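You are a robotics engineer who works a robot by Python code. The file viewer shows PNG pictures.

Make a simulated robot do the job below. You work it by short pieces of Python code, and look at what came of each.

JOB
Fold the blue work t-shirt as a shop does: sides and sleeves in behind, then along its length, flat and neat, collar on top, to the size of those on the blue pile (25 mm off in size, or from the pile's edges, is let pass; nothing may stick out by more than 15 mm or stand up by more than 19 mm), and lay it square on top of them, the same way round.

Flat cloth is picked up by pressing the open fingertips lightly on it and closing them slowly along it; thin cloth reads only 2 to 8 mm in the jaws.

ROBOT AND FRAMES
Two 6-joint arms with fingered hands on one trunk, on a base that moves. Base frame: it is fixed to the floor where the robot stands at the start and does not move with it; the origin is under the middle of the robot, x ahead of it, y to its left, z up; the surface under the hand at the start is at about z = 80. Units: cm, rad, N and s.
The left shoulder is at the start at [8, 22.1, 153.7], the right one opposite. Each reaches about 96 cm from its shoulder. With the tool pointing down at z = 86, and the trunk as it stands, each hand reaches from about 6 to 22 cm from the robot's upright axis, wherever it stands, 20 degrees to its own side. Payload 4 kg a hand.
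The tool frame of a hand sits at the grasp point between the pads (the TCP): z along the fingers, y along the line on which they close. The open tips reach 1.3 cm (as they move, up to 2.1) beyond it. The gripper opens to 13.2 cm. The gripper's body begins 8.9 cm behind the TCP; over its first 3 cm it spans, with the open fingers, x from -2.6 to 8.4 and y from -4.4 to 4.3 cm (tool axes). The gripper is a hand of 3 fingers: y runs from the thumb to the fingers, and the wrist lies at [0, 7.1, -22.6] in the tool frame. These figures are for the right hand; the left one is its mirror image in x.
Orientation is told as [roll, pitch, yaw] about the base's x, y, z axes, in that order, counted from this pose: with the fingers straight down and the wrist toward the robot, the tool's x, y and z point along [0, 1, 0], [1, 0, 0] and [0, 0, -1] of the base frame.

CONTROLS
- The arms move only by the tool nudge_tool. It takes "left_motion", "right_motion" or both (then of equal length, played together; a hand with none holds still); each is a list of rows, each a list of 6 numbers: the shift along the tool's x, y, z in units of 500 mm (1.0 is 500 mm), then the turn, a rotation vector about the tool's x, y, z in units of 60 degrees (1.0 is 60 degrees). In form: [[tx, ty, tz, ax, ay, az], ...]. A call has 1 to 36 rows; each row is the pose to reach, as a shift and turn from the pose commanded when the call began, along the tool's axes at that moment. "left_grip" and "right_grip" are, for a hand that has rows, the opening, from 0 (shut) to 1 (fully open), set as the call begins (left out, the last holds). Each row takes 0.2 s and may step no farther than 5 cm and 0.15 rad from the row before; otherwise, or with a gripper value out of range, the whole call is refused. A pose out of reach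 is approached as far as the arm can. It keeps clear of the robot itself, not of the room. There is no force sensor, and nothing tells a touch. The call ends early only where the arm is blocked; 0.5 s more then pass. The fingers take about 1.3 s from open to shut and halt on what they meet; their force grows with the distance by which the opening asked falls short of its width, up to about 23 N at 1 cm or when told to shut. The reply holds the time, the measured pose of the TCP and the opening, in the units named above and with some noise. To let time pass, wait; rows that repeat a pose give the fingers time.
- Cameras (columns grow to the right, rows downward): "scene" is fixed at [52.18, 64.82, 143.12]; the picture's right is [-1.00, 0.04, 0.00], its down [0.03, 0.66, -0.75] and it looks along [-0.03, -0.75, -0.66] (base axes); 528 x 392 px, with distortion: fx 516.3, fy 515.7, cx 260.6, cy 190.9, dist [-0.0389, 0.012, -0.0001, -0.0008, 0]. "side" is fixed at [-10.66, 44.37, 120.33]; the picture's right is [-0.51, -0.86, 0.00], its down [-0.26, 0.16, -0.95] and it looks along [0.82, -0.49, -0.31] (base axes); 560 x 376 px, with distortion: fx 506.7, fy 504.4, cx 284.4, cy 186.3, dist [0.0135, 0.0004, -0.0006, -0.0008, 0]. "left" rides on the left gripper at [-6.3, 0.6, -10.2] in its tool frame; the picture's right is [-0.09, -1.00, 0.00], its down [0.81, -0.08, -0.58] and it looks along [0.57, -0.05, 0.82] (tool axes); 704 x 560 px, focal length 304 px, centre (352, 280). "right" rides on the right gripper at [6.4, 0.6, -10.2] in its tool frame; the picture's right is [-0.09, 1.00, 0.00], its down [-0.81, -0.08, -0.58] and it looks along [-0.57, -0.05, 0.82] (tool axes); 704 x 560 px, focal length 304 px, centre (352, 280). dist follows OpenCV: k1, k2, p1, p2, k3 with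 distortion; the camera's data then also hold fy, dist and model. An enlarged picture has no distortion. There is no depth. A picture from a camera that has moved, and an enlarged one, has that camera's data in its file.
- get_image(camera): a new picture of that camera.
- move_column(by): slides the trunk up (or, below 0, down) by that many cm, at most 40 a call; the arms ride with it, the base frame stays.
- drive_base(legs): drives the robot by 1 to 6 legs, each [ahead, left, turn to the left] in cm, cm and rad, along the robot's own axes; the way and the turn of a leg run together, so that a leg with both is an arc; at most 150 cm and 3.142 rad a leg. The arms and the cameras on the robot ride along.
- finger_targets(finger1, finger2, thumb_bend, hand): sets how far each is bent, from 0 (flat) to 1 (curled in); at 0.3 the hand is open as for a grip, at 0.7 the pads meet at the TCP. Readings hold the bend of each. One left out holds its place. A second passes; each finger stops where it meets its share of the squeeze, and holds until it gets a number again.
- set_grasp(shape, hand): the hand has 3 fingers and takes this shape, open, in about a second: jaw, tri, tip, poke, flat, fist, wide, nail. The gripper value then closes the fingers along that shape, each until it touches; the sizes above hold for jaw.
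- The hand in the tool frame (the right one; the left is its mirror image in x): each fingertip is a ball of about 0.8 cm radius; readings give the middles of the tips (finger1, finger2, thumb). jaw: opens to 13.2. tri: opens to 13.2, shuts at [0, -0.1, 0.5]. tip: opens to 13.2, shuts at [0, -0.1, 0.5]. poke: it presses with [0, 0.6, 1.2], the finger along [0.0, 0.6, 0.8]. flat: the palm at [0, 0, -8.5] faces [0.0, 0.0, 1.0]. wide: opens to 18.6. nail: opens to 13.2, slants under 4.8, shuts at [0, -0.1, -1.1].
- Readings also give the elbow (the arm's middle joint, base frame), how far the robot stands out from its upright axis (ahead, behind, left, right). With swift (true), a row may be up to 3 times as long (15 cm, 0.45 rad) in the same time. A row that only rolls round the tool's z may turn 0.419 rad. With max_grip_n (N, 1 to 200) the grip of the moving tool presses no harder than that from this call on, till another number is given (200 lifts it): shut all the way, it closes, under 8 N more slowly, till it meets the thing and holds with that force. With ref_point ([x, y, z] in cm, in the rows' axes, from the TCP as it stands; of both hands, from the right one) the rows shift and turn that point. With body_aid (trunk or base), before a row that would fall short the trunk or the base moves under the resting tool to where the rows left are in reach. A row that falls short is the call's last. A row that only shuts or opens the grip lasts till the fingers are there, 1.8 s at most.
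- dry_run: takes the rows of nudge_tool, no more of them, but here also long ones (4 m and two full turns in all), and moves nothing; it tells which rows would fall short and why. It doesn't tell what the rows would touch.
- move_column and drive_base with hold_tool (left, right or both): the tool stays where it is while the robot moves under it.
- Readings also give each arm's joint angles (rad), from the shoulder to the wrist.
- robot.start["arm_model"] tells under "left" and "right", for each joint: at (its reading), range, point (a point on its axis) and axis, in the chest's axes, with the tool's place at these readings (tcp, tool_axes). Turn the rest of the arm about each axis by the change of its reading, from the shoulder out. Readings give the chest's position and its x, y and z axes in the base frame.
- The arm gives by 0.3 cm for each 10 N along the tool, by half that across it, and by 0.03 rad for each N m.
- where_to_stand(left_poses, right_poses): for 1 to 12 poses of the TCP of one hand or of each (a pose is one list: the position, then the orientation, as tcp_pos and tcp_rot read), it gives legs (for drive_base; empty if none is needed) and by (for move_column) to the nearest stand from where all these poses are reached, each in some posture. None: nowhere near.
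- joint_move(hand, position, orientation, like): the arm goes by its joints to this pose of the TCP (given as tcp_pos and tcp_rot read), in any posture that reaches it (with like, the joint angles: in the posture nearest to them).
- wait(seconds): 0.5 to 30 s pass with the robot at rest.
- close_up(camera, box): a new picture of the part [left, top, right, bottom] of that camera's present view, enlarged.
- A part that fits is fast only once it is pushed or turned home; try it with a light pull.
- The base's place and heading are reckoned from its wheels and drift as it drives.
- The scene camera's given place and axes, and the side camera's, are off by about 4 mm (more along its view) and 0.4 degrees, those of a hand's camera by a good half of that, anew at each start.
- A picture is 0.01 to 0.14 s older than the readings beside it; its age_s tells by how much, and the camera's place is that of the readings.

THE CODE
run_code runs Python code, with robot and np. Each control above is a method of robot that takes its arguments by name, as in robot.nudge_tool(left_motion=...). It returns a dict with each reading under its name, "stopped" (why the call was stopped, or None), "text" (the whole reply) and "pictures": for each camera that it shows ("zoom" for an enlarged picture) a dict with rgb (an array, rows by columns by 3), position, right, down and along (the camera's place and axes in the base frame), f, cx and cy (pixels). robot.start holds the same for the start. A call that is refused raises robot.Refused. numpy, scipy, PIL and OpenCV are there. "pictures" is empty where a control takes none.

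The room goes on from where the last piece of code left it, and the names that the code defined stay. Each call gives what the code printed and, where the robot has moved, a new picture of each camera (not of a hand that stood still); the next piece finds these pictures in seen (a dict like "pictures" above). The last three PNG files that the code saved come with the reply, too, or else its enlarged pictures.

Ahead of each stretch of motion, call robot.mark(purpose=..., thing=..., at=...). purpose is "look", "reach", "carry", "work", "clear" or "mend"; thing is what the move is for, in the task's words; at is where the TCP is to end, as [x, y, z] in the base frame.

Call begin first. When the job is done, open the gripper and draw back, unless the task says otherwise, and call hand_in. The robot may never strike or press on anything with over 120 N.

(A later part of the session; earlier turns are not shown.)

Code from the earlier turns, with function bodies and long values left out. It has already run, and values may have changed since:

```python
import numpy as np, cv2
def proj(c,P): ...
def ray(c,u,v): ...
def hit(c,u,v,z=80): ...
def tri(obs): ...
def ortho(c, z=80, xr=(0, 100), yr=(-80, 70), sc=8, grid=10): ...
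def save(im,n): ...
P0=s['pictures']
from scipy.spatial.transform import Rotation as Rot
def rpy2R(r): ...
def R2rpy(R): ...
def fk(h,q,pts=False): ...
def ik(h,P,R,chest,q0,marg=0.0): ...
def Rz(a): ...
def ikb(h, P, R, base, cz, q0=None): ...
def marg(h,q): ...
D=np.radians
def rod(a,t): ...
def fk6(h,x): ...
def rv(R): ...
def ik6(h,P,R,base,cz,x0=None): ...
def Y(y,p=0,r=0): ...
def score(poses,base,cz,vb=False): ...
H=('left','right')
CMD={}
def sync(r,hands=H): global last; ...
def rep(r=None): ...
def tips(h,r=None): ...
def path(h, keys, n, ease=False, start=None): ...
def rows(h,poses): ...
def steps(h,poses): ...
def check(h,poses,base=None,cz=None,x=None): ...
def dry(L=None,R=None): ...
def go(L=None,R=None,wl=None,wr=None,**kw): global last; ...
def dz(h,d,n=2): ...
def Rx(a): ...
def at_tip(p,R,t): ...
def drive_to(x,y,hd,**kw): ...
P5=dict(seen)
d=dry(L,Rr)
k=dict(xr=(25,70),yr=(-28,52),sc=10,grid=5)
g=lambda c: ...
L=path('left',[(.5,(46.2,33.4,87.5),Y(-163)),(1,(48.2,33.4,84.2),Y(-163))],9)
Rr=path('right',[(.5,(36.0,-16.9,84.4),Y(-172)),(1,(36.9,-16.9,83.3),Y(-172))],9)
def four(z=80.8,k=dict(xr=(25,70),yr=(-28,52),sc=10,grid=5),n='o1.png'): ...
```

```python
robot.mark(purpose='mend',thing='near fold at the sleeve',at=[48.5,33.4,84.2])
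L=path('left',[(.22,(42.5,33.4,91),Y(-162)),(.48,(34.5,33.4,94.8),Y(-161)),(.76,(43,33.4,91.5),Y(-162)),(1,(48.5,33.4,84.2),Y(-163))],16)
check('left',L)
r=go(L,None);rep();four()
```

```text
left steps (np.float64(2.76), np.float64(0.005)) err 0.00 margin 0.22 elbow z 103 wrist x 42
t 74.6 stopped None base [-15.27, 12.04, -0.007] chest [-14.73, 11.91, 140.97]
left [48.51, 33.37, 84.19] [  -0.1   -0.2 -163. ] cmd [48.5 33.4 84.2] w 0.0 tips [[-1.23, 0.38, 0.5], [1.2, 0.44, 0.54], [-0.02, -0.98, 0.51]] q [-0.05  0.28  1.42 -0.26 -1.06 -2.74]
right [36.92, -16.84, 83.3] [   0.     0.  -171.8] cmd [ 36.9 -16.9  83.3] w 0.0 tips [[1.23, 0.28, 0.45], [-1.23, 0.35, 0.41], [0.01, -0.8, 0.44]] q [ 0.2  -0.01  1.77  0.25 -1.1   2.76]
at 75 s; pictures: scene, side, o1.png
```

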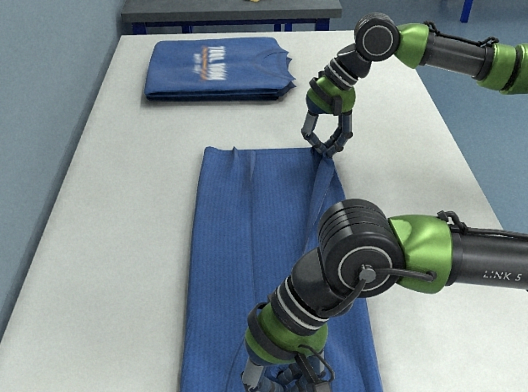

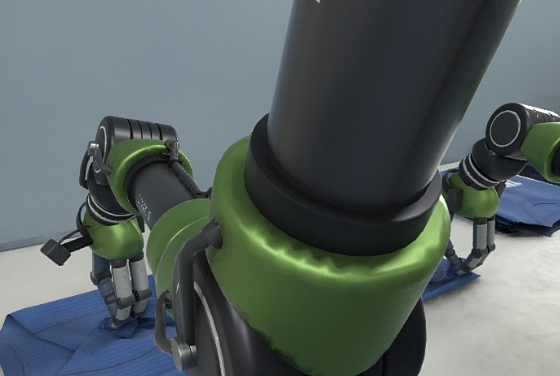

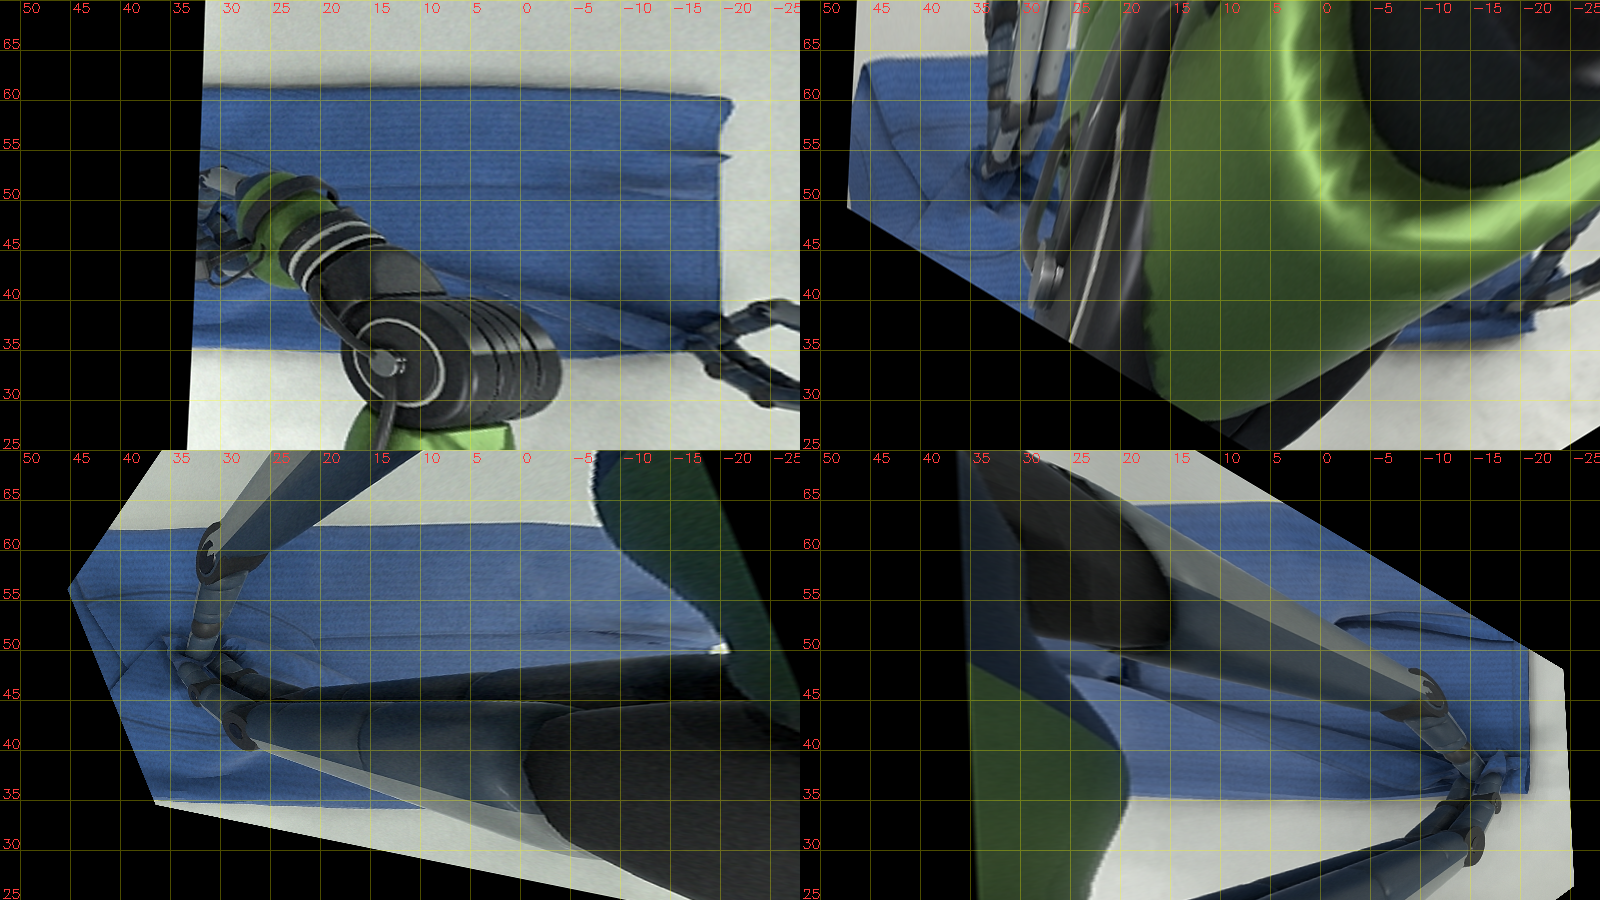

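```python
robot.mark(purpose='work',thing='let go and smooth the near sleeve and hem corner',at=[57.8,32.4,83])
for h in H:
    last=robot.finger_targets(finger1=.7,finger2=.7,thumb_bend=.42,hand=h)
RL=Y(-163)@Rx(10);RR_=Y(-172)@Rx(10);tf=(0,.85,.48)
L=path('left',[(.3,at_tip((50.5,32.9,82.7),RL,tf),RL),(1,at_tip((57.5,32.4,82.5),RL,tf),RL)],11)
Rr=path('right',[(.3,at_tip((38.6,-17.4,82.2),RR_,tf),RR_),(1,at_tip((44.6,-18,82.0),RR_,tf),RR_)],11)
check('left',L);check('right',Rr);d=dry(L,Rr);print(d['text'])
assert 'every row' in d['text']
r=go(L,Rr);rep();four()
```

```text
left steps (np.float64(0.96), np.float64(0.072)) err 0.00 margin 0.30 elbow z 106 wrist x 48
right steps (np.float64(0.8), np.float64(0.072)) err 0.01 margin 0.28 elbow z 103 wrist x 35
every row is in reach
left fingertips at the last pose, as now bent (base frame): [[57.2, 33.6, 82.5], [57.9, 31.3, 82.5], [63.6, 34.3, 83.7]]
right fingertips at the last pose, as now bent (base frame): [[44.9, -19.1, 82.0], [44.5, -16.7, 82.0], [50.8, -17.1, 83.2]]
t 79.8 stopped None base [-15.28, 12.04, -0.007] chest [-14.64, 11.89, 140.97]
left [58.26, 32.59, 83.1] [  -0.2    9.9 -163. ] cmd [58.22 32.62 83.12] w 4.95 tips [[-1.14, 0.83, 0.52], [1.25, 0.8, 0.47], [-0.04, -5.63, 0.38]] q [-0.08  0.48  1.05 -0.44 -0.74 -2.56]
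right [45.42, -17.86, 82.62] [   0.    10.  -171.9] cmd [ 45.35 -17.9   82.62] w 4.93 tips [[1.2, 0.81, 0.55], [-1.25, 0.8, 0.56], [0.02, -5.47, 0.45]] q [ 0.21  0.12  1.55  0.36 -0.86  2.66]
at 80 s; pictures: scene, right, left, side, o1.png
```

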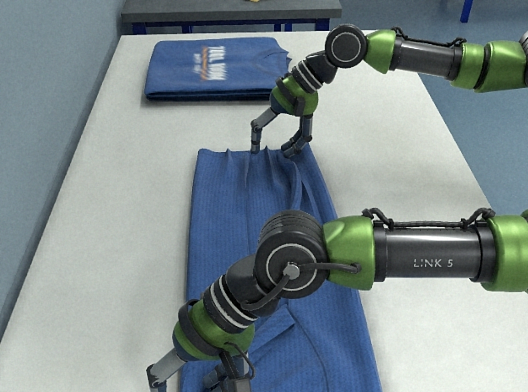

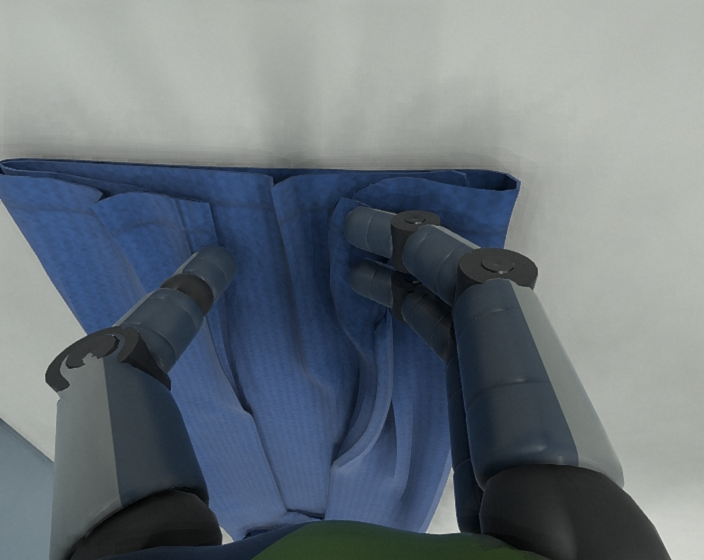

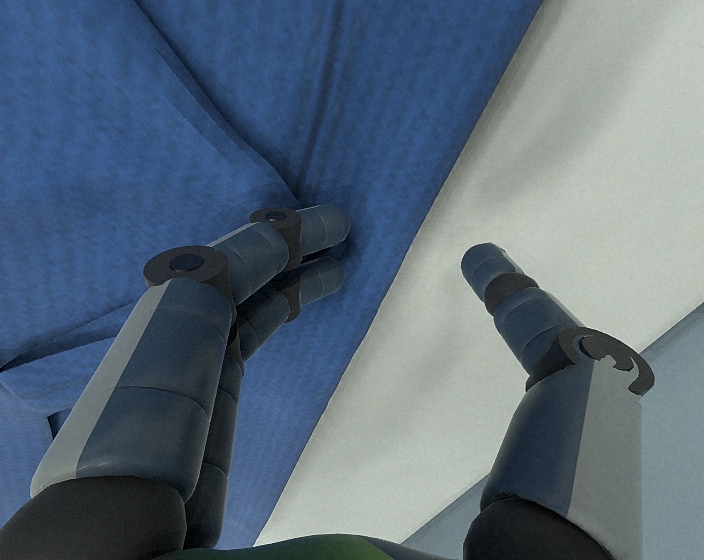

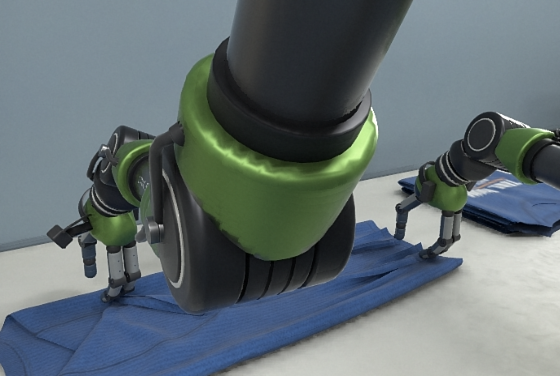

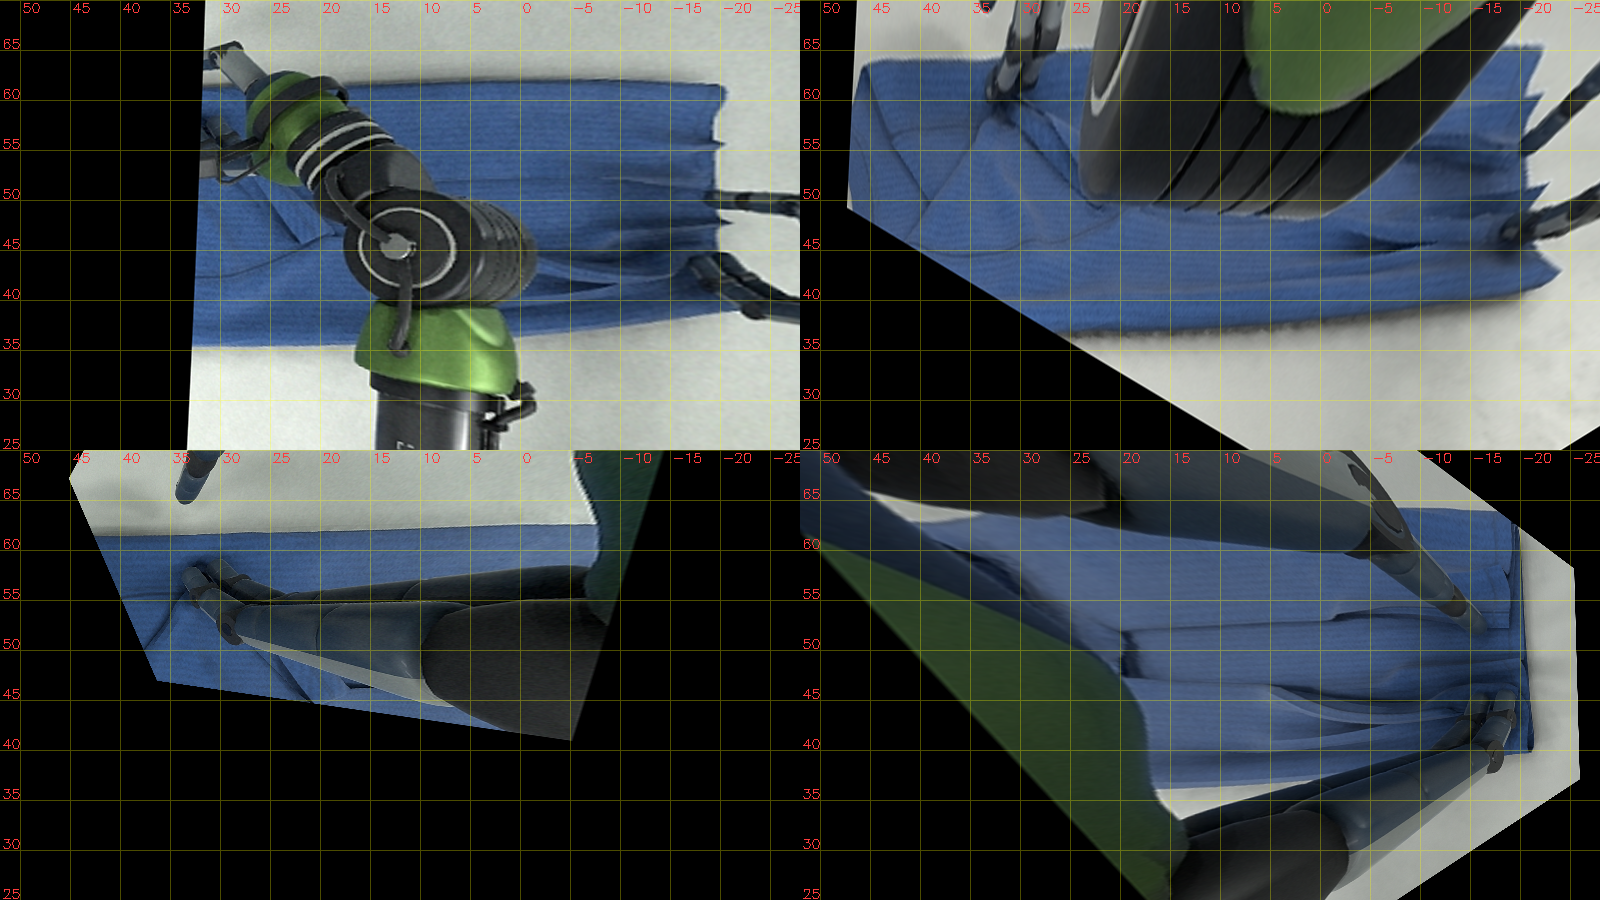

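```python
a=robot.close_up(camera='right',box=[220,140,540,400])['pictures']['zoom']
b=robot.close_up(camera='right',box=[240,320,500,530])['pictures']['zoom']
c=robot.close_up(camera='scene',box=[190,125,350,230])['pictures']['zoom']
```

```text
at 80 s; pictures: 112_zoom.png, 113_zoom.png, 114_zoom.png
```

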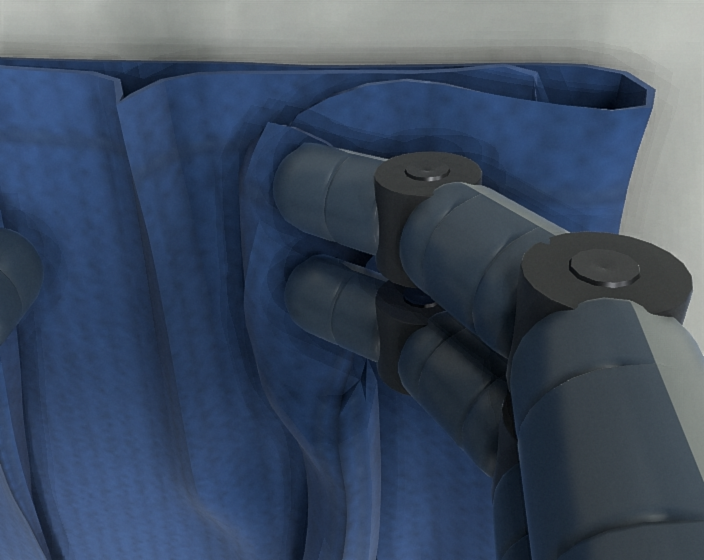

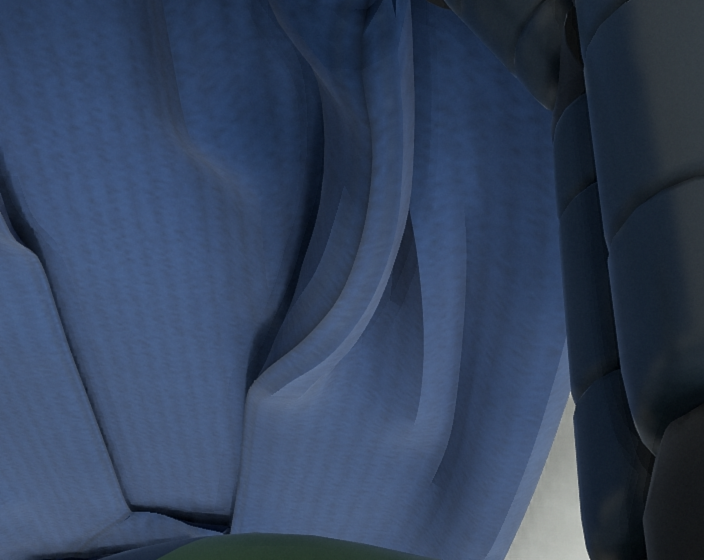

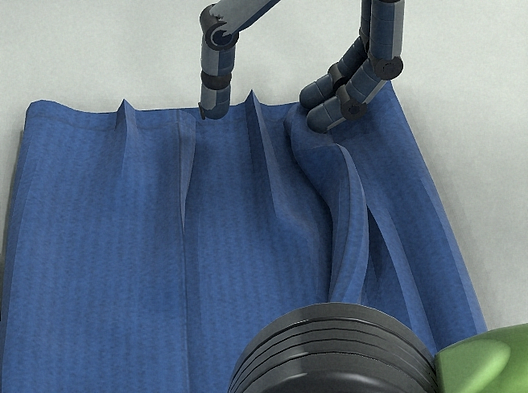

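```python
robot.mark(purpose='mend',thing='hem end of the near fold',at=[40.5,-18.2,82.5])
Pl,Rl=CMD['left']
L=path('left',[(.4,Pl+[0.3,0,3],Rl),(1,(52,33,91),Y(-150))],9)
r=go(L,dz('right',(-4.8,-.3,-.1),9));rep();four()
```

```text
t 82.2 stopped None base [-15.28, 12.04, -0.007] chest [-14.71, 11.89, 140.97]
left [52.02, 32.99, 90.94] [  -0.1    0.  -149.9] cmd [52. 33. 91.] w 4.95 tips [[-1.14, 0.83, 0.52], [1.25, 0.8, 0.47], [-0.04, -5.63, 0.38]] q [-0.08  0.42  1.42 -0.4  -1.26 -2.52]
right [40.61, -18.16, 82.5] [   0.    10.1 -171.9] cmd [ 40.55 -18.2   82.52] w 4.93 tips [[1.2, 0.81, 0.55], [-1.25, 0.8, 0.56], [0.02, -5.47, 0.45]] q [ 0.24 -0.01  1.69  0.39 -0.89  2.63]
at 82 s; pictures: scene, right, left, side, o1.png
```

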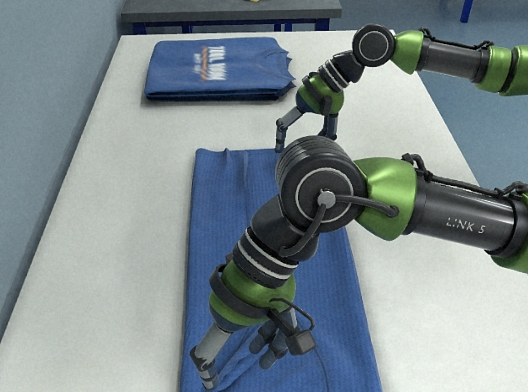

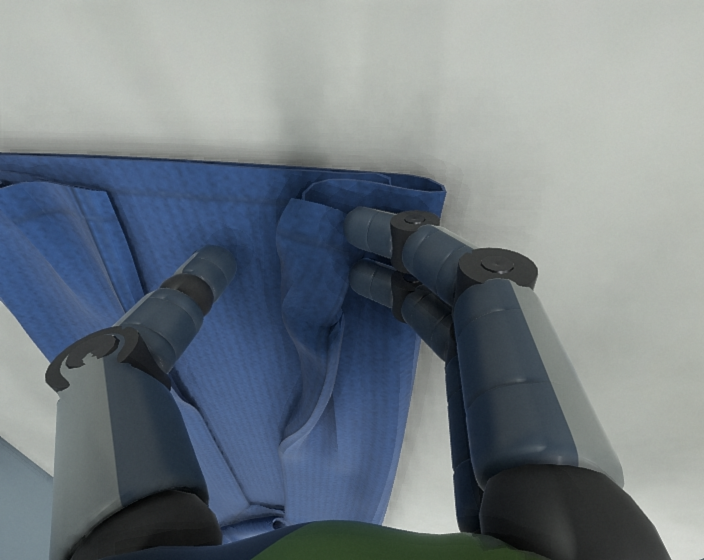

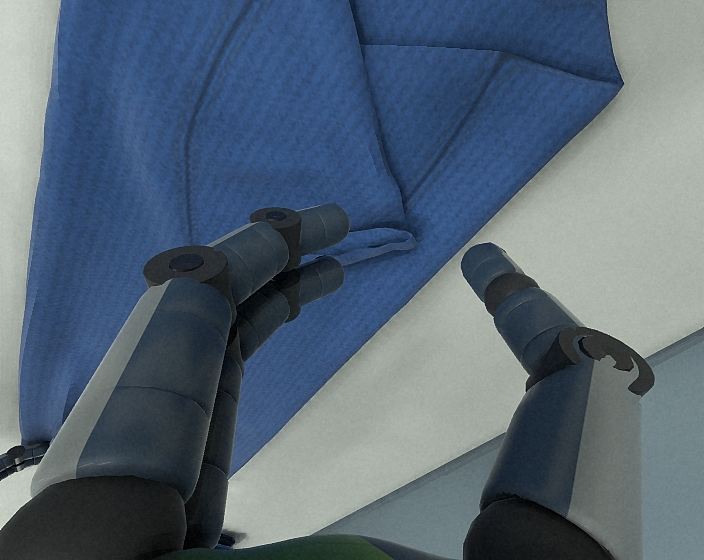

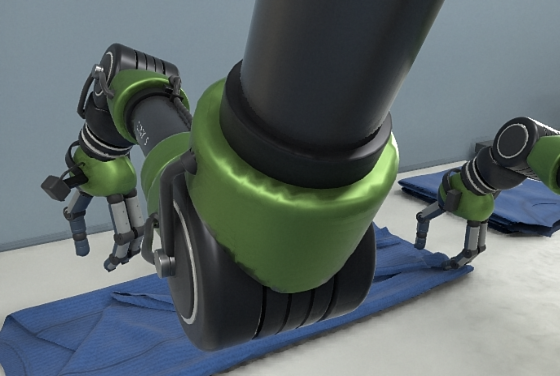

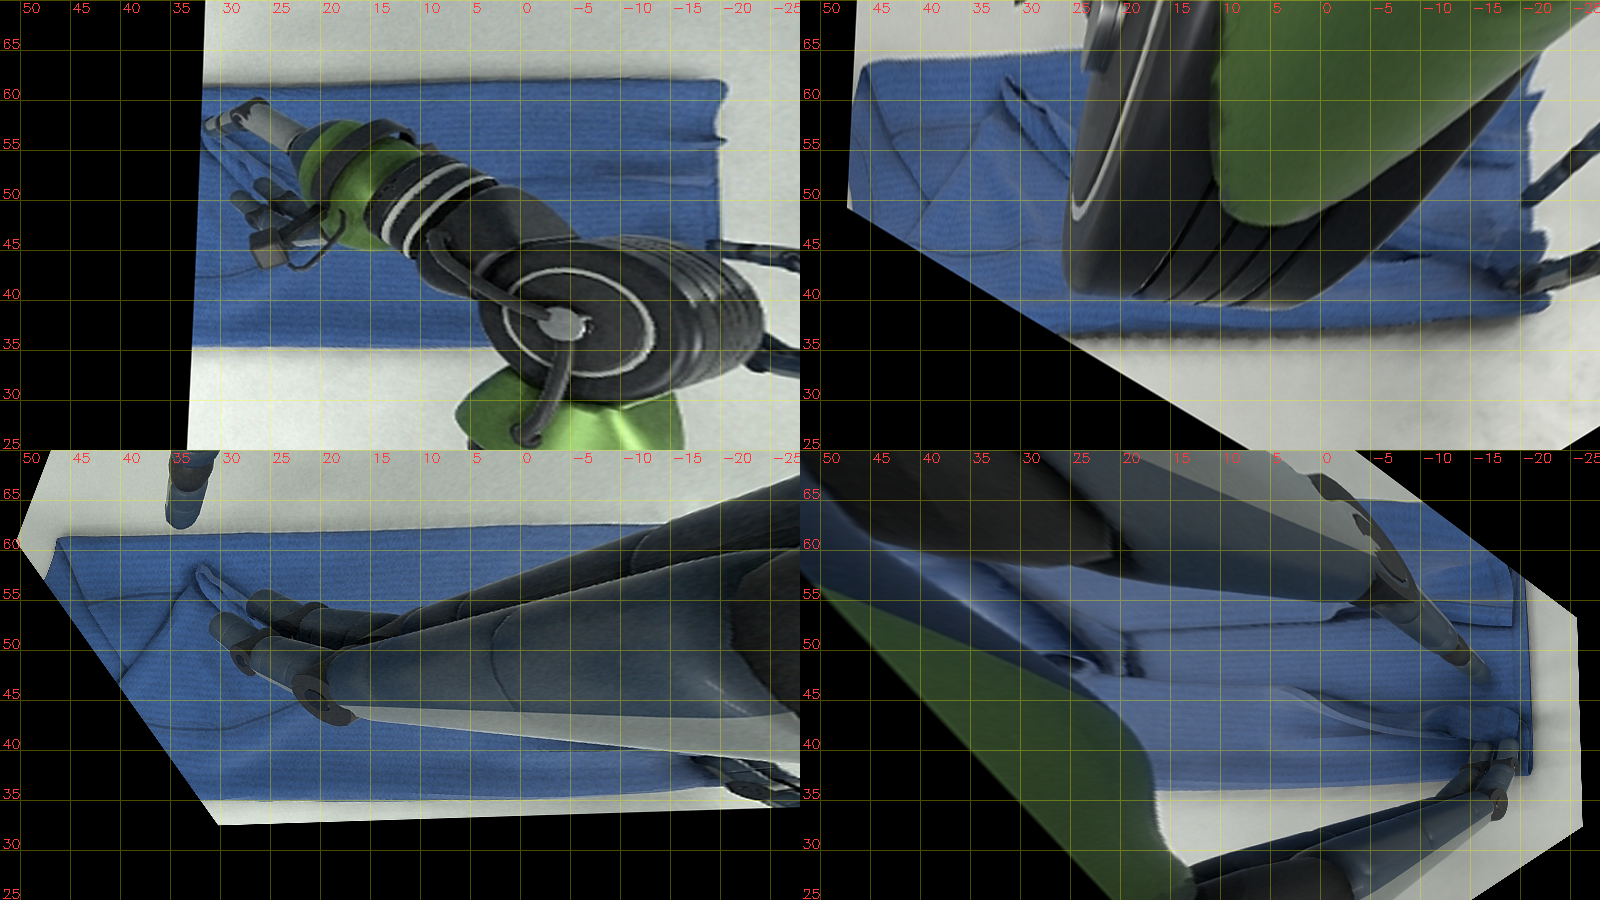

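```python
Q1=g('right');a1=robot.close_up(camera='right',box=[240,160,480,500])['pictures']['zoom']
Pr,Rr0=CMD['right']
Rr=path('right',[(.5,Pr+[-.8,.3,2.5],Rr0),(1,(38.3,-13.5,87),Y(-172))],6)
r=go(None,Rr);rep()
a2=robot.close_up(camera='right',box=[220,80,480,460])['pictures']['zoom']
a3=robot.close_up(camera='side',box=[380,215,490,295])['pictures']['zoom']
```

```text
t 84.1 stopped None base [-15.28, 12.04, -0.007] chest [-14.71, 11.9, 140.97]
left [52.0, 32.95, 90.98] [  -0.2   -0.1 -149.9] cmd [52. 33. 91.] w 4.95 tips [[-1.14, 0.83, 0.52], [1.25, 0.8, 0.47], [-0.04, -5.63, 0.38]] q [-0.08  0.42  1.42 -0.4  -1.26 -2.52]
right [38.36, -13.5, 87.01] [   0.1   -0.1 -171.9] cmd [ 38.3 -13.5  87. ] w 4.93 tips [[1.2, 0.81, 0.55], [-1.25, 0.8, 0.56], [0.02, -5.47, 0.45]] q [ 0.1   0.02  1.84  0.17 -1.18  2.88]
at 84 s; pictures: scene, right, side, 122_zoom.png, 124_zoom.png, 125_zoom.png
```

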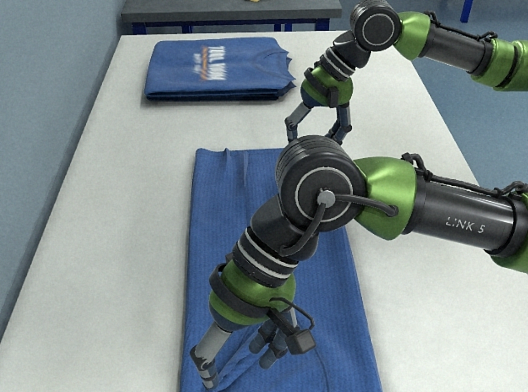

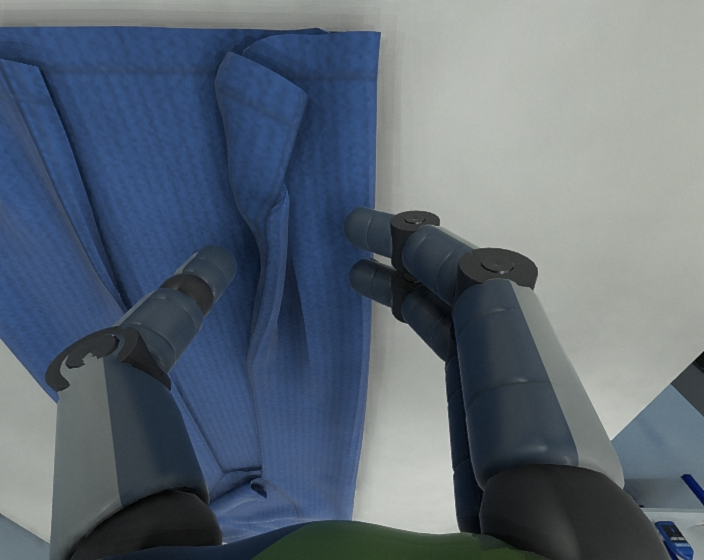

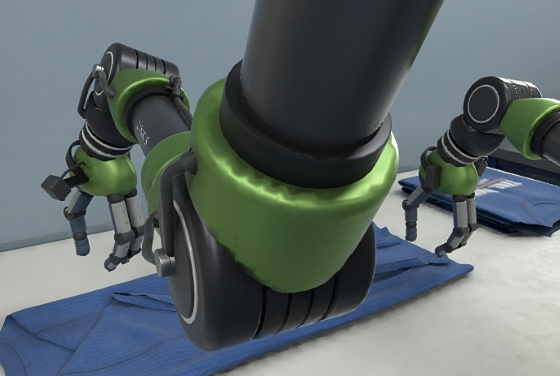

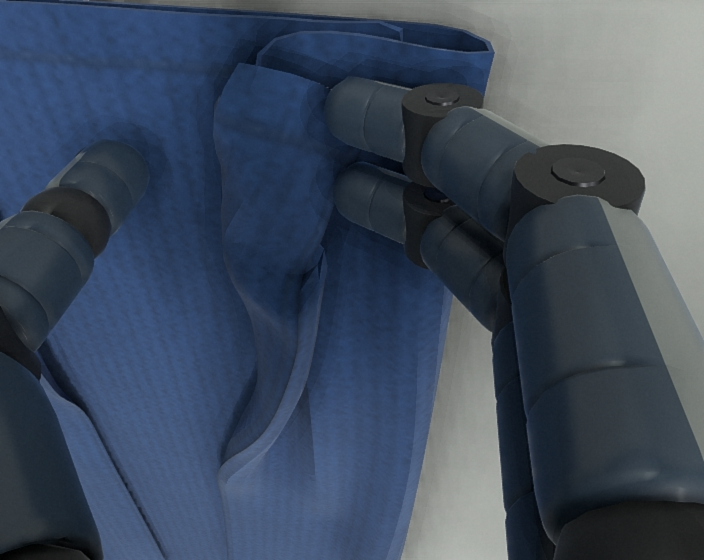

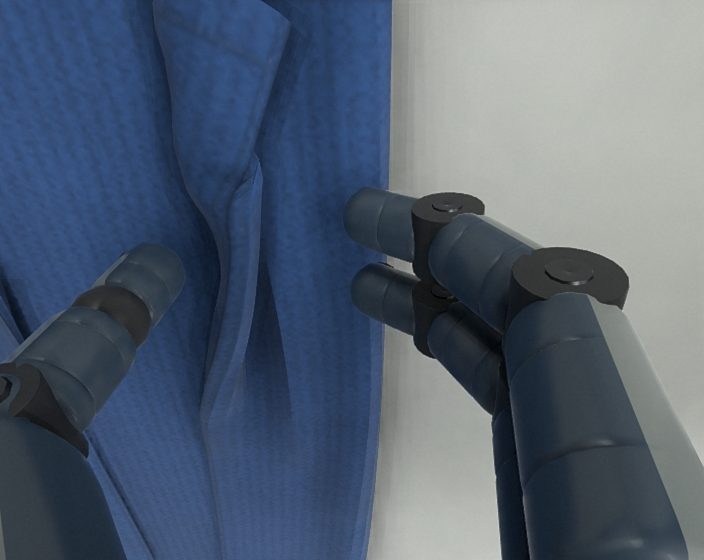

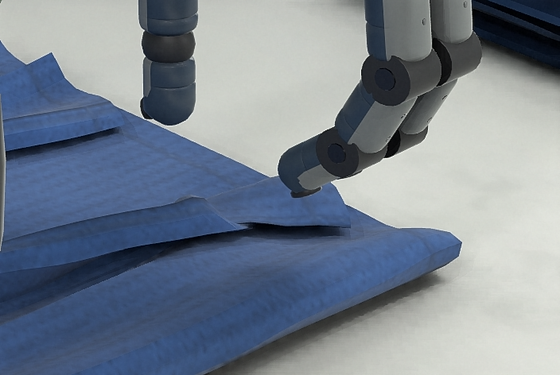

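```python
Q2=seen['right']
print('kink',tri([(a1,322,250),(a2,257,156)]))
print('apex hem',tri([(a1,238,63),(Q2,229,52)]))
print('fold corner',tri([(a1,493,52),(Q2,380,32)]))
print('end',tri([(a1,220,470),(a2,203,420)]))
for z in (81.5,82,82.5): print(z,hit(Q2,307,94,z),hit(Q2,286,230,z),hit(Q2,280,300,z),hit(Q2,216,85,z),hit(Q2,233,190,z))
print(tri([(Q2,307,94),(a3,352,227)]),tri([(Q2,286,186),(a3,240,223)]))
```

```text
kink (array([ 41.41, -14.74,  81.72]), [0.3632289290749127, 0.3632289290749077])
apex hem (array([ 43.56, -20.04,  81.29]), [0.21790630162089106, 0.21790630162089425])
fold corner (array([ 37.56, -21.01,  81.47]), [0.0216120702349011, 0.021612070234908628])
end (array([45.1 , -1.99, 82.76]), [0.07995700085403559, 0.07995700085403404])
81.5 [ 40.57 -18.74  81.5 ] [ 41.99 -12.12  81.5 ] [42.77 -7.04 81.5 ] [ 44.5  -18.88  81.5 ] [ 44.57 -14.28  81.5 ]
82 [ 40.51 -18.77  82.  ] [ 41.89 -12.37  82.  ] [42.64 -7.45 82.  ] [ 44.31 -18.91  82.  ] [ 44.38 -14.46  82.  ]
82.5 [ 40.45 -18.8   82.5 ] [ 41.78 -12.61  82.5 ] [42.51 -7.86 82.5 ] [ 44.12 -18.94  82.5 ] [ 44.19 -14.63  82.5 ]
(array([ 40.64, -18.68,  82.01]), [0.15709102991034113, 0.15709102991033078]) (array([ 41.94, -14.7 ,  82.47]), [0.3851604911773217, 0.3851604911773341])
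at 84 s; pictures: none, as the robot has not moved
```

```python
RR_=Y(-172)@Rx(6)
Rr=path('right',[(.25,at_tip((38.6,-10.3,82.9),RR_,tf),RR_),(.4,at_tip((39.8,-10.6,82.1),RR_,tf),RR_),(.6,at_tip((42.2,-12.3,82.1),RR_,tf),RR_),(.8,at_tip((44.3,-15.2,82.45),RR_,tf),RR_),(1,at_tip((46.3,-17.5,82.9),RR_,tf),RR_)],16)
check('right',Rr);d=dry(None,Rr);assert 'every row' in d['text']
r=go(None,Rr);rep()
a2=robot.close_up(camera='right',box=[180,120,560,460])['pictures']['zoom']
a3=robot.close_up(camera='side',box=[380,215,490,295])['pictures']['zoom']
```

```text
right steps (np.float64(1.76), np.float64(0.04)) err 0.01 margin 0.07 elbow z 103 wrist x 38
t 87.8 stopped None base [-15.27, 12.04, -0.007] chest [-14.65, 11.88, 140.97]
left [52.04, 32.95, 90.97] [  -0.2   -0.1 -149.9] cmd [52. 33. 91.] w 4.95 tips [[-1.14, 0.83, 0.52], [1.25, 0.8, 0.47], [-0.04, -5.63, 0.38]] q [-0.08  0.42  1.42 -0.4  -1.26 -2.52]
right [47.12, -17.31, 83.44] [   0.     6.  -171.9] cmd [ 47.09 -17.39  83.47] w 4.93 tips [[1.2, 0.81, 0.55], [-1.25, 0.8, 0.56], [0.02, -5.47, 0.45]] q [ 0.18  0.2   1.49  0.29 -0.93  2.73]
at 88 s; pictures: scene, right, side, 129_zoom.png, 130_zoom.png
```

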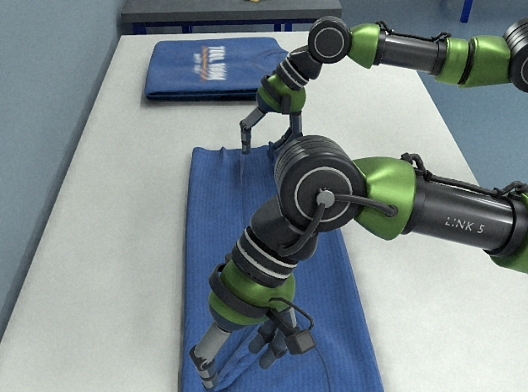

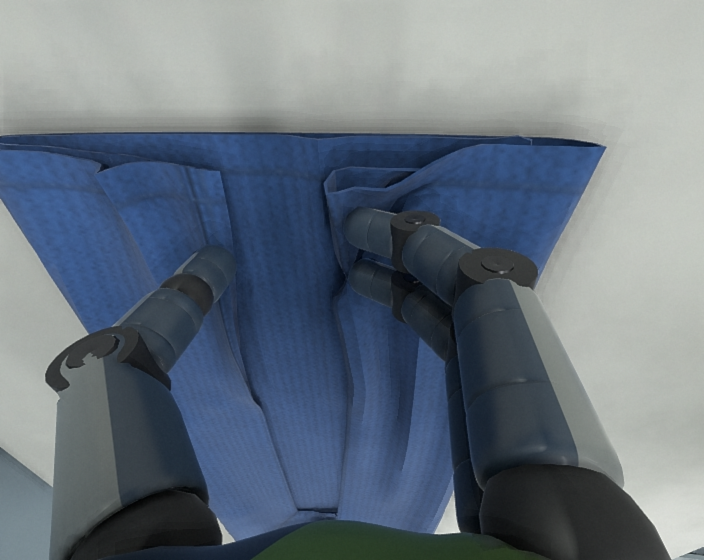

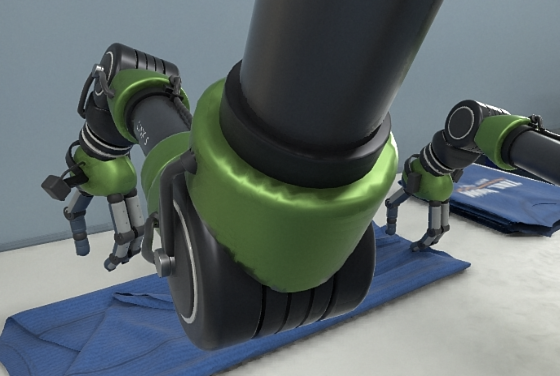

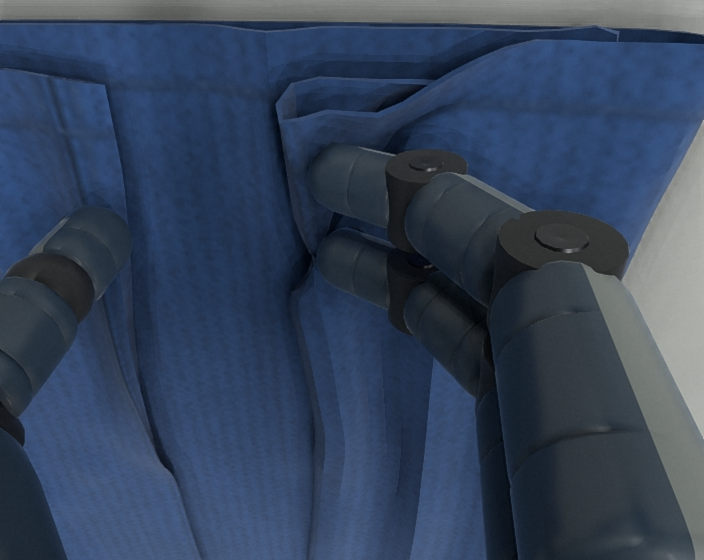

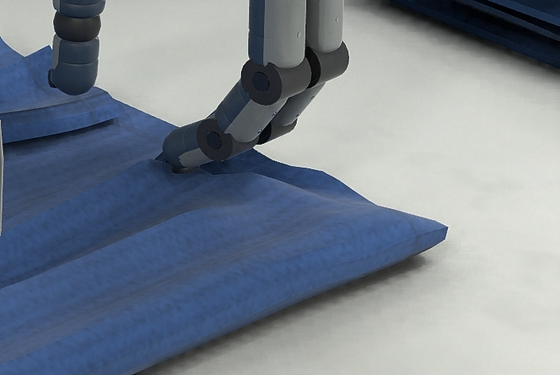

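```python
c=P5['left'];bb=np.array([-15.28,12.04,0])
for z in (20,30,40):
    print(z,[ (hit(c,u,v,z)-bb)[:2].round(0) for u,v in [(385,75),(315,0),(228,155),(285,212),(307,62),(260,152),(265,15)]])
def emu(base,Lp,Rp,n=4):
    b=last['robot x, y, heading'];Rm=Rz(b[2]-D(base[2]))
    T=lambda p,R:(Rm@(np.array(p,float)-[base[0],base[1],0])+[b[0],b[1],0],Rm@R)
    Ls=[T(*x) for x in Lp];Rs=[T(*x) for x in Rp]
    return dry(Ls,Rs)['text'].split('left fingertips')[0].strip()
def Ry(a): return Rot.from_euler('y',D(a)).as_matrix()
for base in [(-3,-25,0),(-3,-32,0),(-3,-36,0),(-3,-25,15),(-3,-32,15),(-5,-32,25)]:
  for dy,tl_ in [(0,0),(12,5)]:
    Lp=[((40.3,-14.5,92),Ry(-tl_)@Y(-90-dy)),((40.3,-14.5,81.8),Ry(-tl_)@Y(-90-dy))];Rp=[((60.3,-14.5,92),Ry(tl_)@Y(-90+dy)),((60.3,-14.5,81.8),Ry(tl_)@Y(-90+dy))]
    sc=score([('left',*p) for p in Lp]+[('right',*p) for p in Rp],(base[0],base[1],D(base[2])),141)
    print(base,dy,tl_,np.round(sc,2),emu(base,Lp,Rp)[:230])
```

```text
20 [array([ 8., 22.]), array([-14.,  22.]), array([-17., -27.]), array([  8., -27.]), array([-9., 11.]), array([ -9., -17.]), array([-23.,  12.])]
30 [array([11., 24.]), array([-9., 24.]), array([-12., -19.]), array([ 10., -19.]), array([-4., 14.]), array([ -4., -11.]), array([-17.,  15.])]
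40 [array([13., 26.]), array([-3., 25.]), array([ -6., -11.]), array([ 13., -11.]), array([ 0., 18.]), array([ 0., -4.]), array([-10.,  18.])]
(-3, -25, 0) 0 0 [ -7.54 103.74] left hand would fall short: row 1, 2 (row 1: joint 5 at its end (1 is at the shoulder); short by 4.9 cm and 0.192 rad; another posture of the arm reaches the last pose; with body_aid the robot looks for a place from which the rows
(-3, -25, 0) 12 5 [ -4.21 103.42] left hand would fall short: row 1 (row 1: joint 5 at its end (1 is at the shoulder); short by 0.5 cm and 0.017 rad; another posture of the arm reaches the last pose; with body_aid the robot looks for a place from which the rows ar
(-3, -32, 0) 0 0 [ -4.5  103.45] left hand would fall short: row 1, 2 (row 1: joint 5 at its end (1 is at the shoulder); short by 2.5 cm and 0.105 rad; another posture of the arm reaches the last pose; with body_aid the robot looks for a place from which the rows
(-3, -32, 0) 12 5 [ -6.23 103.36] right hand would fall short: row 2 (row 2: the arm is stretched; short by 10.0 cm and 0.0 rad; the last pose is in reach with the trunk moved by -40.0 cm; with body_aid the robot looks for a place from which the rows are in reach)
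(-3, -36, 0) 0 0 [-34.87 103.39] left hand would fall short: row 1 (row 1: joint 5 at its end (1 is at the shoulder); short by 0.7 cm and 0.035 rad; another posture of the arm reaches the last pose; with body_aid the robot looks for a place from which the rows ar
(-3, -36, 0) 12 5 [-16.96 103.36] right hand would fall short: row 1, 2 (row 1: the arm is stretched; short by 2.7 cm and 0.087 rad; the last pose is in reach with the trunk moved by -40.0 cm; with body_aid the robot looks for a place from which the rows are in re
(-3, -25, 15) 0 0 [ -5.32 105.08] left hand would fall short: row 1, 2 (row 1: joint 5 at its end (1 is at the shoulder); short by 4.6 cm and 0.122 rad; another posture of the arm reaches the last pose; with body_aid the robot looks for a place from which the rows
(-3, -25, 15) 12 5 [  0.03 104.24] every row is in reach
(-3, -32, 15) 0 0 [ -2.26 104.37] left hand would fall short: row 1 (row 1: joint 5 at its end (1 is at the shoulder); short by 1.7 cm and 0.052 rad; another posture of the arm reaches the last pose; with body_aid the robot looks for a place from which the rows ar
(-3, -32, 15) 12 5 [  0.12 103.74] every row is in reach
(-5, -32, 25) 0 0 [  0.01 106.29] every row is in reach
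(-5, -32, 25) 12 5 [  0.17 105.06] every row is in reach
at 88 s; pictures: scene, side
```

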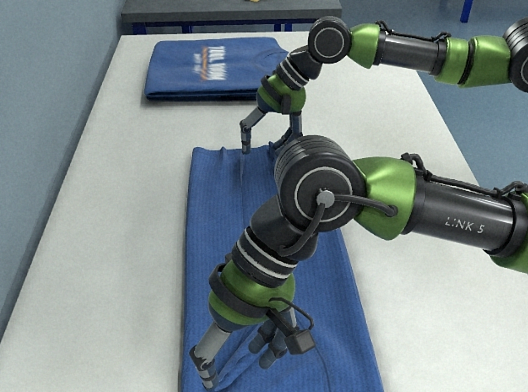

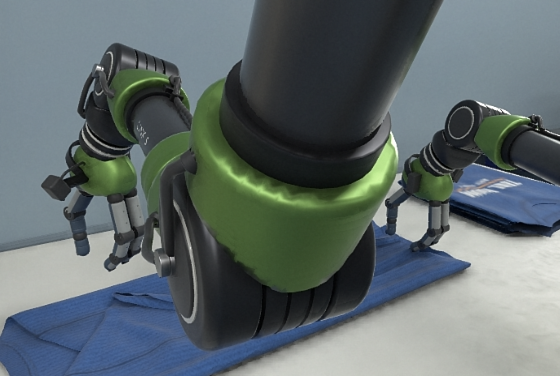

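```python
def segpts(PP,P,R):
    ch=[PP[1],PP[2],PP[4],PP[5],np.array(P)+R@[0,0,-9]]
    return np.vstack([np.linspace(ch[i],ch[i+1],8) for i in range(4)])
def pair(Lp,Rp,base,cz,vb=False):
    base=(base[0],base[1],D(base[2]));o=[]
    for h,(P,R) in (('left',Lp),('right',Rp)):
        x,e,m,PP=ik6(h,P,R,base,cz);o.append((m if e<.1 else -e,segpts(PP,P,R),PP[2][2],x))
    gap=np.linalg.norm(o[0][1][:,None]-o[1][1][None],axis=2).min()
    if vb:print(base[:2],np.array(Lp[0]),'m %.2f %.2f gap %.1f elb %.0f %.0f'%(o[0][0],o[1][0],gap,o[0][2],o[1][2]),o[0][3],o[1][3])
    return min(o[0][0],o[1][0]),gap
def RX(a): return Rot.from_euler('x',D(a)).as_matrix()
def hp(xc,y,z,half=10,dy=10,tl=4,lean=0,rot=0):
    # both hands across the strip; lean>0: fingers point toward +y
    M=Rz(D(rot));c=np.array([xc,y,z])
    return (c+M@[-half,0,0],M@RX(lean)@Ry(-tl)@Y(-90-dy)),(c+M@[half,0,0],M@RX(lean)@Ry(tl)@Y(-90+dy))
print(hp(50,0,80)[0][1][:,2],hp(50,0,80,lean=20)[0][1][:,2])
res=[]
for cz in (137,141):
 for bx in (-6,-2,2):
  for by in (-22,-27,-32):
   for hd in (15,22,30):
    b0=(bx,by,hd);b1=(bx-1.5,by+36,hd)
    v=[pair(*hp(50.3,-14.6,81.8),b0,cz),pair(*hp(50,-5,98,lean=20),b0,cz),pair(*hp(48.5,40.4,84),b1,cz)]
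    v=np.array(v);res.append((v[:,0].min(),v[:,1].min(),cz,bx,by,hd,*v[:,0]))
res.sort(reverse=True)
for r_ in res[:14]:print(np.array(r_))
```

```text
[ 0.07  0.   -1.  ] [ 0.07  0.34 -0.94]
[  0.15  13.41 141.     2.   -32.    30.     0.31   0.15   0.29]
[  0.14  12.44 137.    -2.   -32.    30.     0.26   0.14   0.18]
[  0.1   13.35 137.     2.   -32.    30.     0.22   0.1    0.46]
[  0.1   10.59 141.    -2.   -27.    30.     0.29   0.1    0.36]
[  0.1    9.67 137.    -6.   -27.    30.     0.26   0.1    0.22]
[  0.08   8.11 141.    -6.   -22.    30.     0.31   0.08   0.34]
[  0.07  13.64 137.     2.   -32.    22.     0.19   0.07   0.07]
[  0.06  11.23 141.     2.   -27.    30.     0.25   0.06   0.48]
[  0.06  10.37 137.    -2.   -27.    30.     0.21   0.06   0.4 ]
[  0.03   7.49 137.    -6.   -22.    30.     0.22   0.03   0.36]
[  0.03   8.24 141.    -2.   -22.    30.     0.25   0.03   0.42]
[  0.02  11.91 141.     2.   -27.    22.     0.21   0.02   0.32]
[  0.02  10.94 137.    -2.   -27.    22.     0.17   0.02   0.19]
[  0.02  11.3  137.     2.   -27.    30.     0.16   0.02   0.39]
at 88 s; pictures: none, as the robot has not moved
```

```python
res=[]
for dy,tl_ in ((15,6),(20,7)):
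 for cz in (137,141):
  for bx in (-4,0):
   for by in (-26,-32):
    for hd in (25,33,42):
     b0=(bx,by,hd);b1=(bx-1.5,by+36,hd);k_=dict(dy=dy,tl=tl_,half=10.3)
     v=[pair(*hp(50.3,-14.6,81.8,**k_),b0,cz),pair(*hp(50,-5,98,lean=20,**k_),b0,cz),pair(*hp(48.5,40.4,84,**k_),b1,cz)]
     v=np.array(v);res.append((v[:,0].min(),v[:,1].min(),dy,cz,bx,by,hd,*v[:,0],*v[:,1]))
res.sort(reverse=True)
for r_ in res[:22]:print(np.array(r_))
```

```text
[  0.36  13.82  20.   141.     0.   -32.    42.     0.4    0.36   0.42  13.82  16.42  21.81]
[  0.32  12.67  20.   137.    -4.   -32.    42.     0.33   0.32   0.32  12.67  16.24  20.72]
[  0.3   13.65  20.   137.     0.   -32.    42.     0.31   0.3    0.6   13.65  17.66  21.13]
[  0.3   12.97  15.   141.     0.   -32.    42.     0.46   0.3    0.5   12.97  15.58  20.32]
[  0.28  12.05  15.   137.    -4.   -32.    42.     0.38   0.28   0.42  12.05  15.45  19.36]
[  0.26   9.98  20.   141.    -4.   -26.    42.     0.32   0.26   0.48   9.98  12.99  18.92]
[  0.26  10.38  20.   141.     0.   -26.    42.     0.3    0.26   0.58  10.38  14.31  19.32]
[  0.25  12.94  15.   137.     0.   -32.    42.     0.37   0.25   0.58  12.94  16.87  19.88]
[  0.24  14.7   20.   137.     0.   -32.    33.     0.37   0.26   0.24  14.7   17.7   22.17]
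[  0.24   9.49  15.   141.    -4.   -26.    42.     0.38   0.24   0.56   9.49  12.49  17.71]
[  0.22   9.51  20.   137.    -4.   -26.    42.     0.23   0.22   0.52   9.51  14.34  18.16]
[  0.21  10.43  20.   137.     0.   -26.    42.     0.22   0.21   0.49  10.43  14.56  19.03]
[  0.21  11.92  20.   141.     0.   -26.    33.     0.36   0.21   0.45  11.92  14.88  20.42]
[  0.2   10.84  20.   137.    -4.   -26.    33.     0.3    0.2    0.35  10.84  14.82  19.38]
[  0.2   10.01  15.   141.     0.   -26.    42.     0.36   0.2    0.59  10.01  13.72  18.31]
[  0.2   13.79  15.   137.     0.   -32.    33.     0.33   0.2    0.36  13.79  16.91  20.59]
[  0.2    9.23  15.   137.    -4.   -26.    42.     0.29   0.2    0.53   9.23  14.08  17.15]
[  0.19  11.04  15.   141.    -4.   -26.    33.     0.39   0.19   0.19  11.04  12.78  19.44]
[  0.16  11.64  20.   137.     0.   -26.    33.     0.27   0.16   0.53  11.64  16.3   19.7 ]
[  0.16  10.19  15.   137.     0.   -26.    42.     0.27   0.16   0.5   10.19  14.96  18.12]
[  0.15  11.34  15.   141.     0.   -26.    33.     0.34   0.15   0.53  11.34  14.07  19.16]
[  0.15  12.42  15.   141.    -4.   -32.    42.     0.47   0.33   0.15  12.42  14.26  20.56]
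at 88 s; pictures: none, as the robot has not moved
```

```python
k_=dict(dy=15,tl=6,half=10.3)
b0=(0,-32.5,33)
up=lambda p,d:(p[0]+[0,0,d],p[1])
seq=[hp(50.3,-14.6,92,**k_),hp(50.3,-14.6,81.8,**k_),hp(50,-5,98,lean=20,**k_)]
print(emu(b0,[up(p[0],3) for p in seq],[up(p[1],3) for p in seq]))
for p in seq:pair(*p,b0,138,True)
# poses in today's stand that become the hover poses after the drive
def back(base,p):
    b=last['robot x, y, heading'];Rm=Rz(b[2]-D(base[2]))
    return Rm@(np.array(p[0],float)-[base[0],base[1],0])+[b[0],b[1],0],Rm@p[1]
hov=hp(50.3,-14.6,94,**k_);Lh,Rh=back(b0,hov[0]),back(b0,hov[1]);print(Lh[0],np.degrees(R2rpy(Lh[1])),Rh[0],np.degrees(R2rpy(Rh[1])))
Pr,Rr0=CMD['right']
L=path('left',[(1,*Lh)],14);Rr=path('right',[(.2,Pr+[1.2,-.3,3],Rr0),(1,*Rh)],14)
check('left',L);check('right',Rr);print(dry(L,Rr)['text'])
```

```text
every row is in reach
(0, -32.5) [ 40.  -14.6  92. ] m 0.14 0.25 gap 15.4 elb 102 106 [-0.86  0.18  1.87 -0.76 -1.86 -1.82] [ 0.07  0.43  1.51  0.74 -1.76  2.06]
(0, -32.5) [ 40.  -14.6  81.8] m 0.36 0.46 gap 14.0 elb 101 105 [-0.86  0.12  1.64 -0.73 -1.65 -1.62] [ 0.07  0.39  1.26  0.72 -1.55  1.87]
(0, -32.5) [39.7 -5.  98. ] m 0.22 0.45 gap 16.8 elb 102 106 [-0.8   0.18  1.94 -1.1  -1.79 -2.08] [ 0.03  0.47  1.51  1.   -1.56  2.06]
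[27.98  4.96 94.  ] [   5.8     1.55 -138.32] [45.18 -6.38 94.  ] [  -5.8     1.55 -108.48]
left steps (np.float64(2.65), np.float64(0.016)) err 0.00 margin 0.16 elbow z 105 wrist x 44
right steps (np.float64(2.02), np.float64(0.174)) err 0.00 margin 0.24 elbow z 105 wrist x 45
every row is in reach
left fingertips at the last pose, as now bent (base frame): [[26.6, 5.3, 93.3], [28.2, 3.5, 93.6], [32.2, 8.7, 93.7]]
right fingertips at the last pose, as now bent (base frame): [[46.0, -7.4, 93.3], [43.8, -6.6, 93.6], [46.9, -1.1, 93.7]]
at 88 s; pictures: scene, side
```

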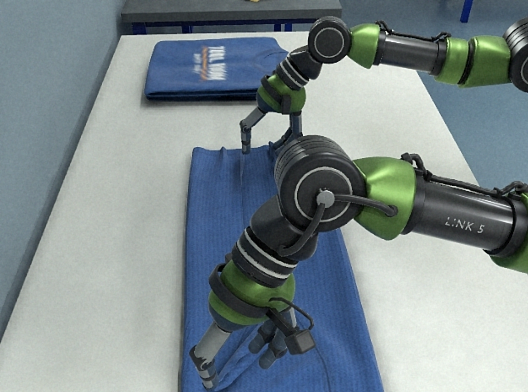

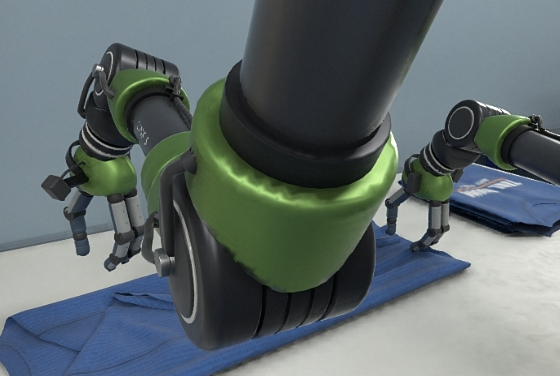

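```python
S1=g('left');save(S1['rgb'],'a.png')
a3=robot.close_up(camera='side',box=[0,265,200,376])['pictures']['zoom'];save(a3['rgb'],'b.png')
print(hit(S1,623,85,80.8),hit(S1,605,0,80.5))
k=dict(xr=(28,68),yr=(10,55),sc=16,grid=5)
save(np.hstack([ortho(S1,z=80.8,**k),ortho(P0['left'],z=80.4,**k)]),'o1.png')
```

```text
[61.26 46.28 80.8 ] [57.13 47.74 80.5 ]
at 88 s; pictures: a.png, b.png, o1.png
```

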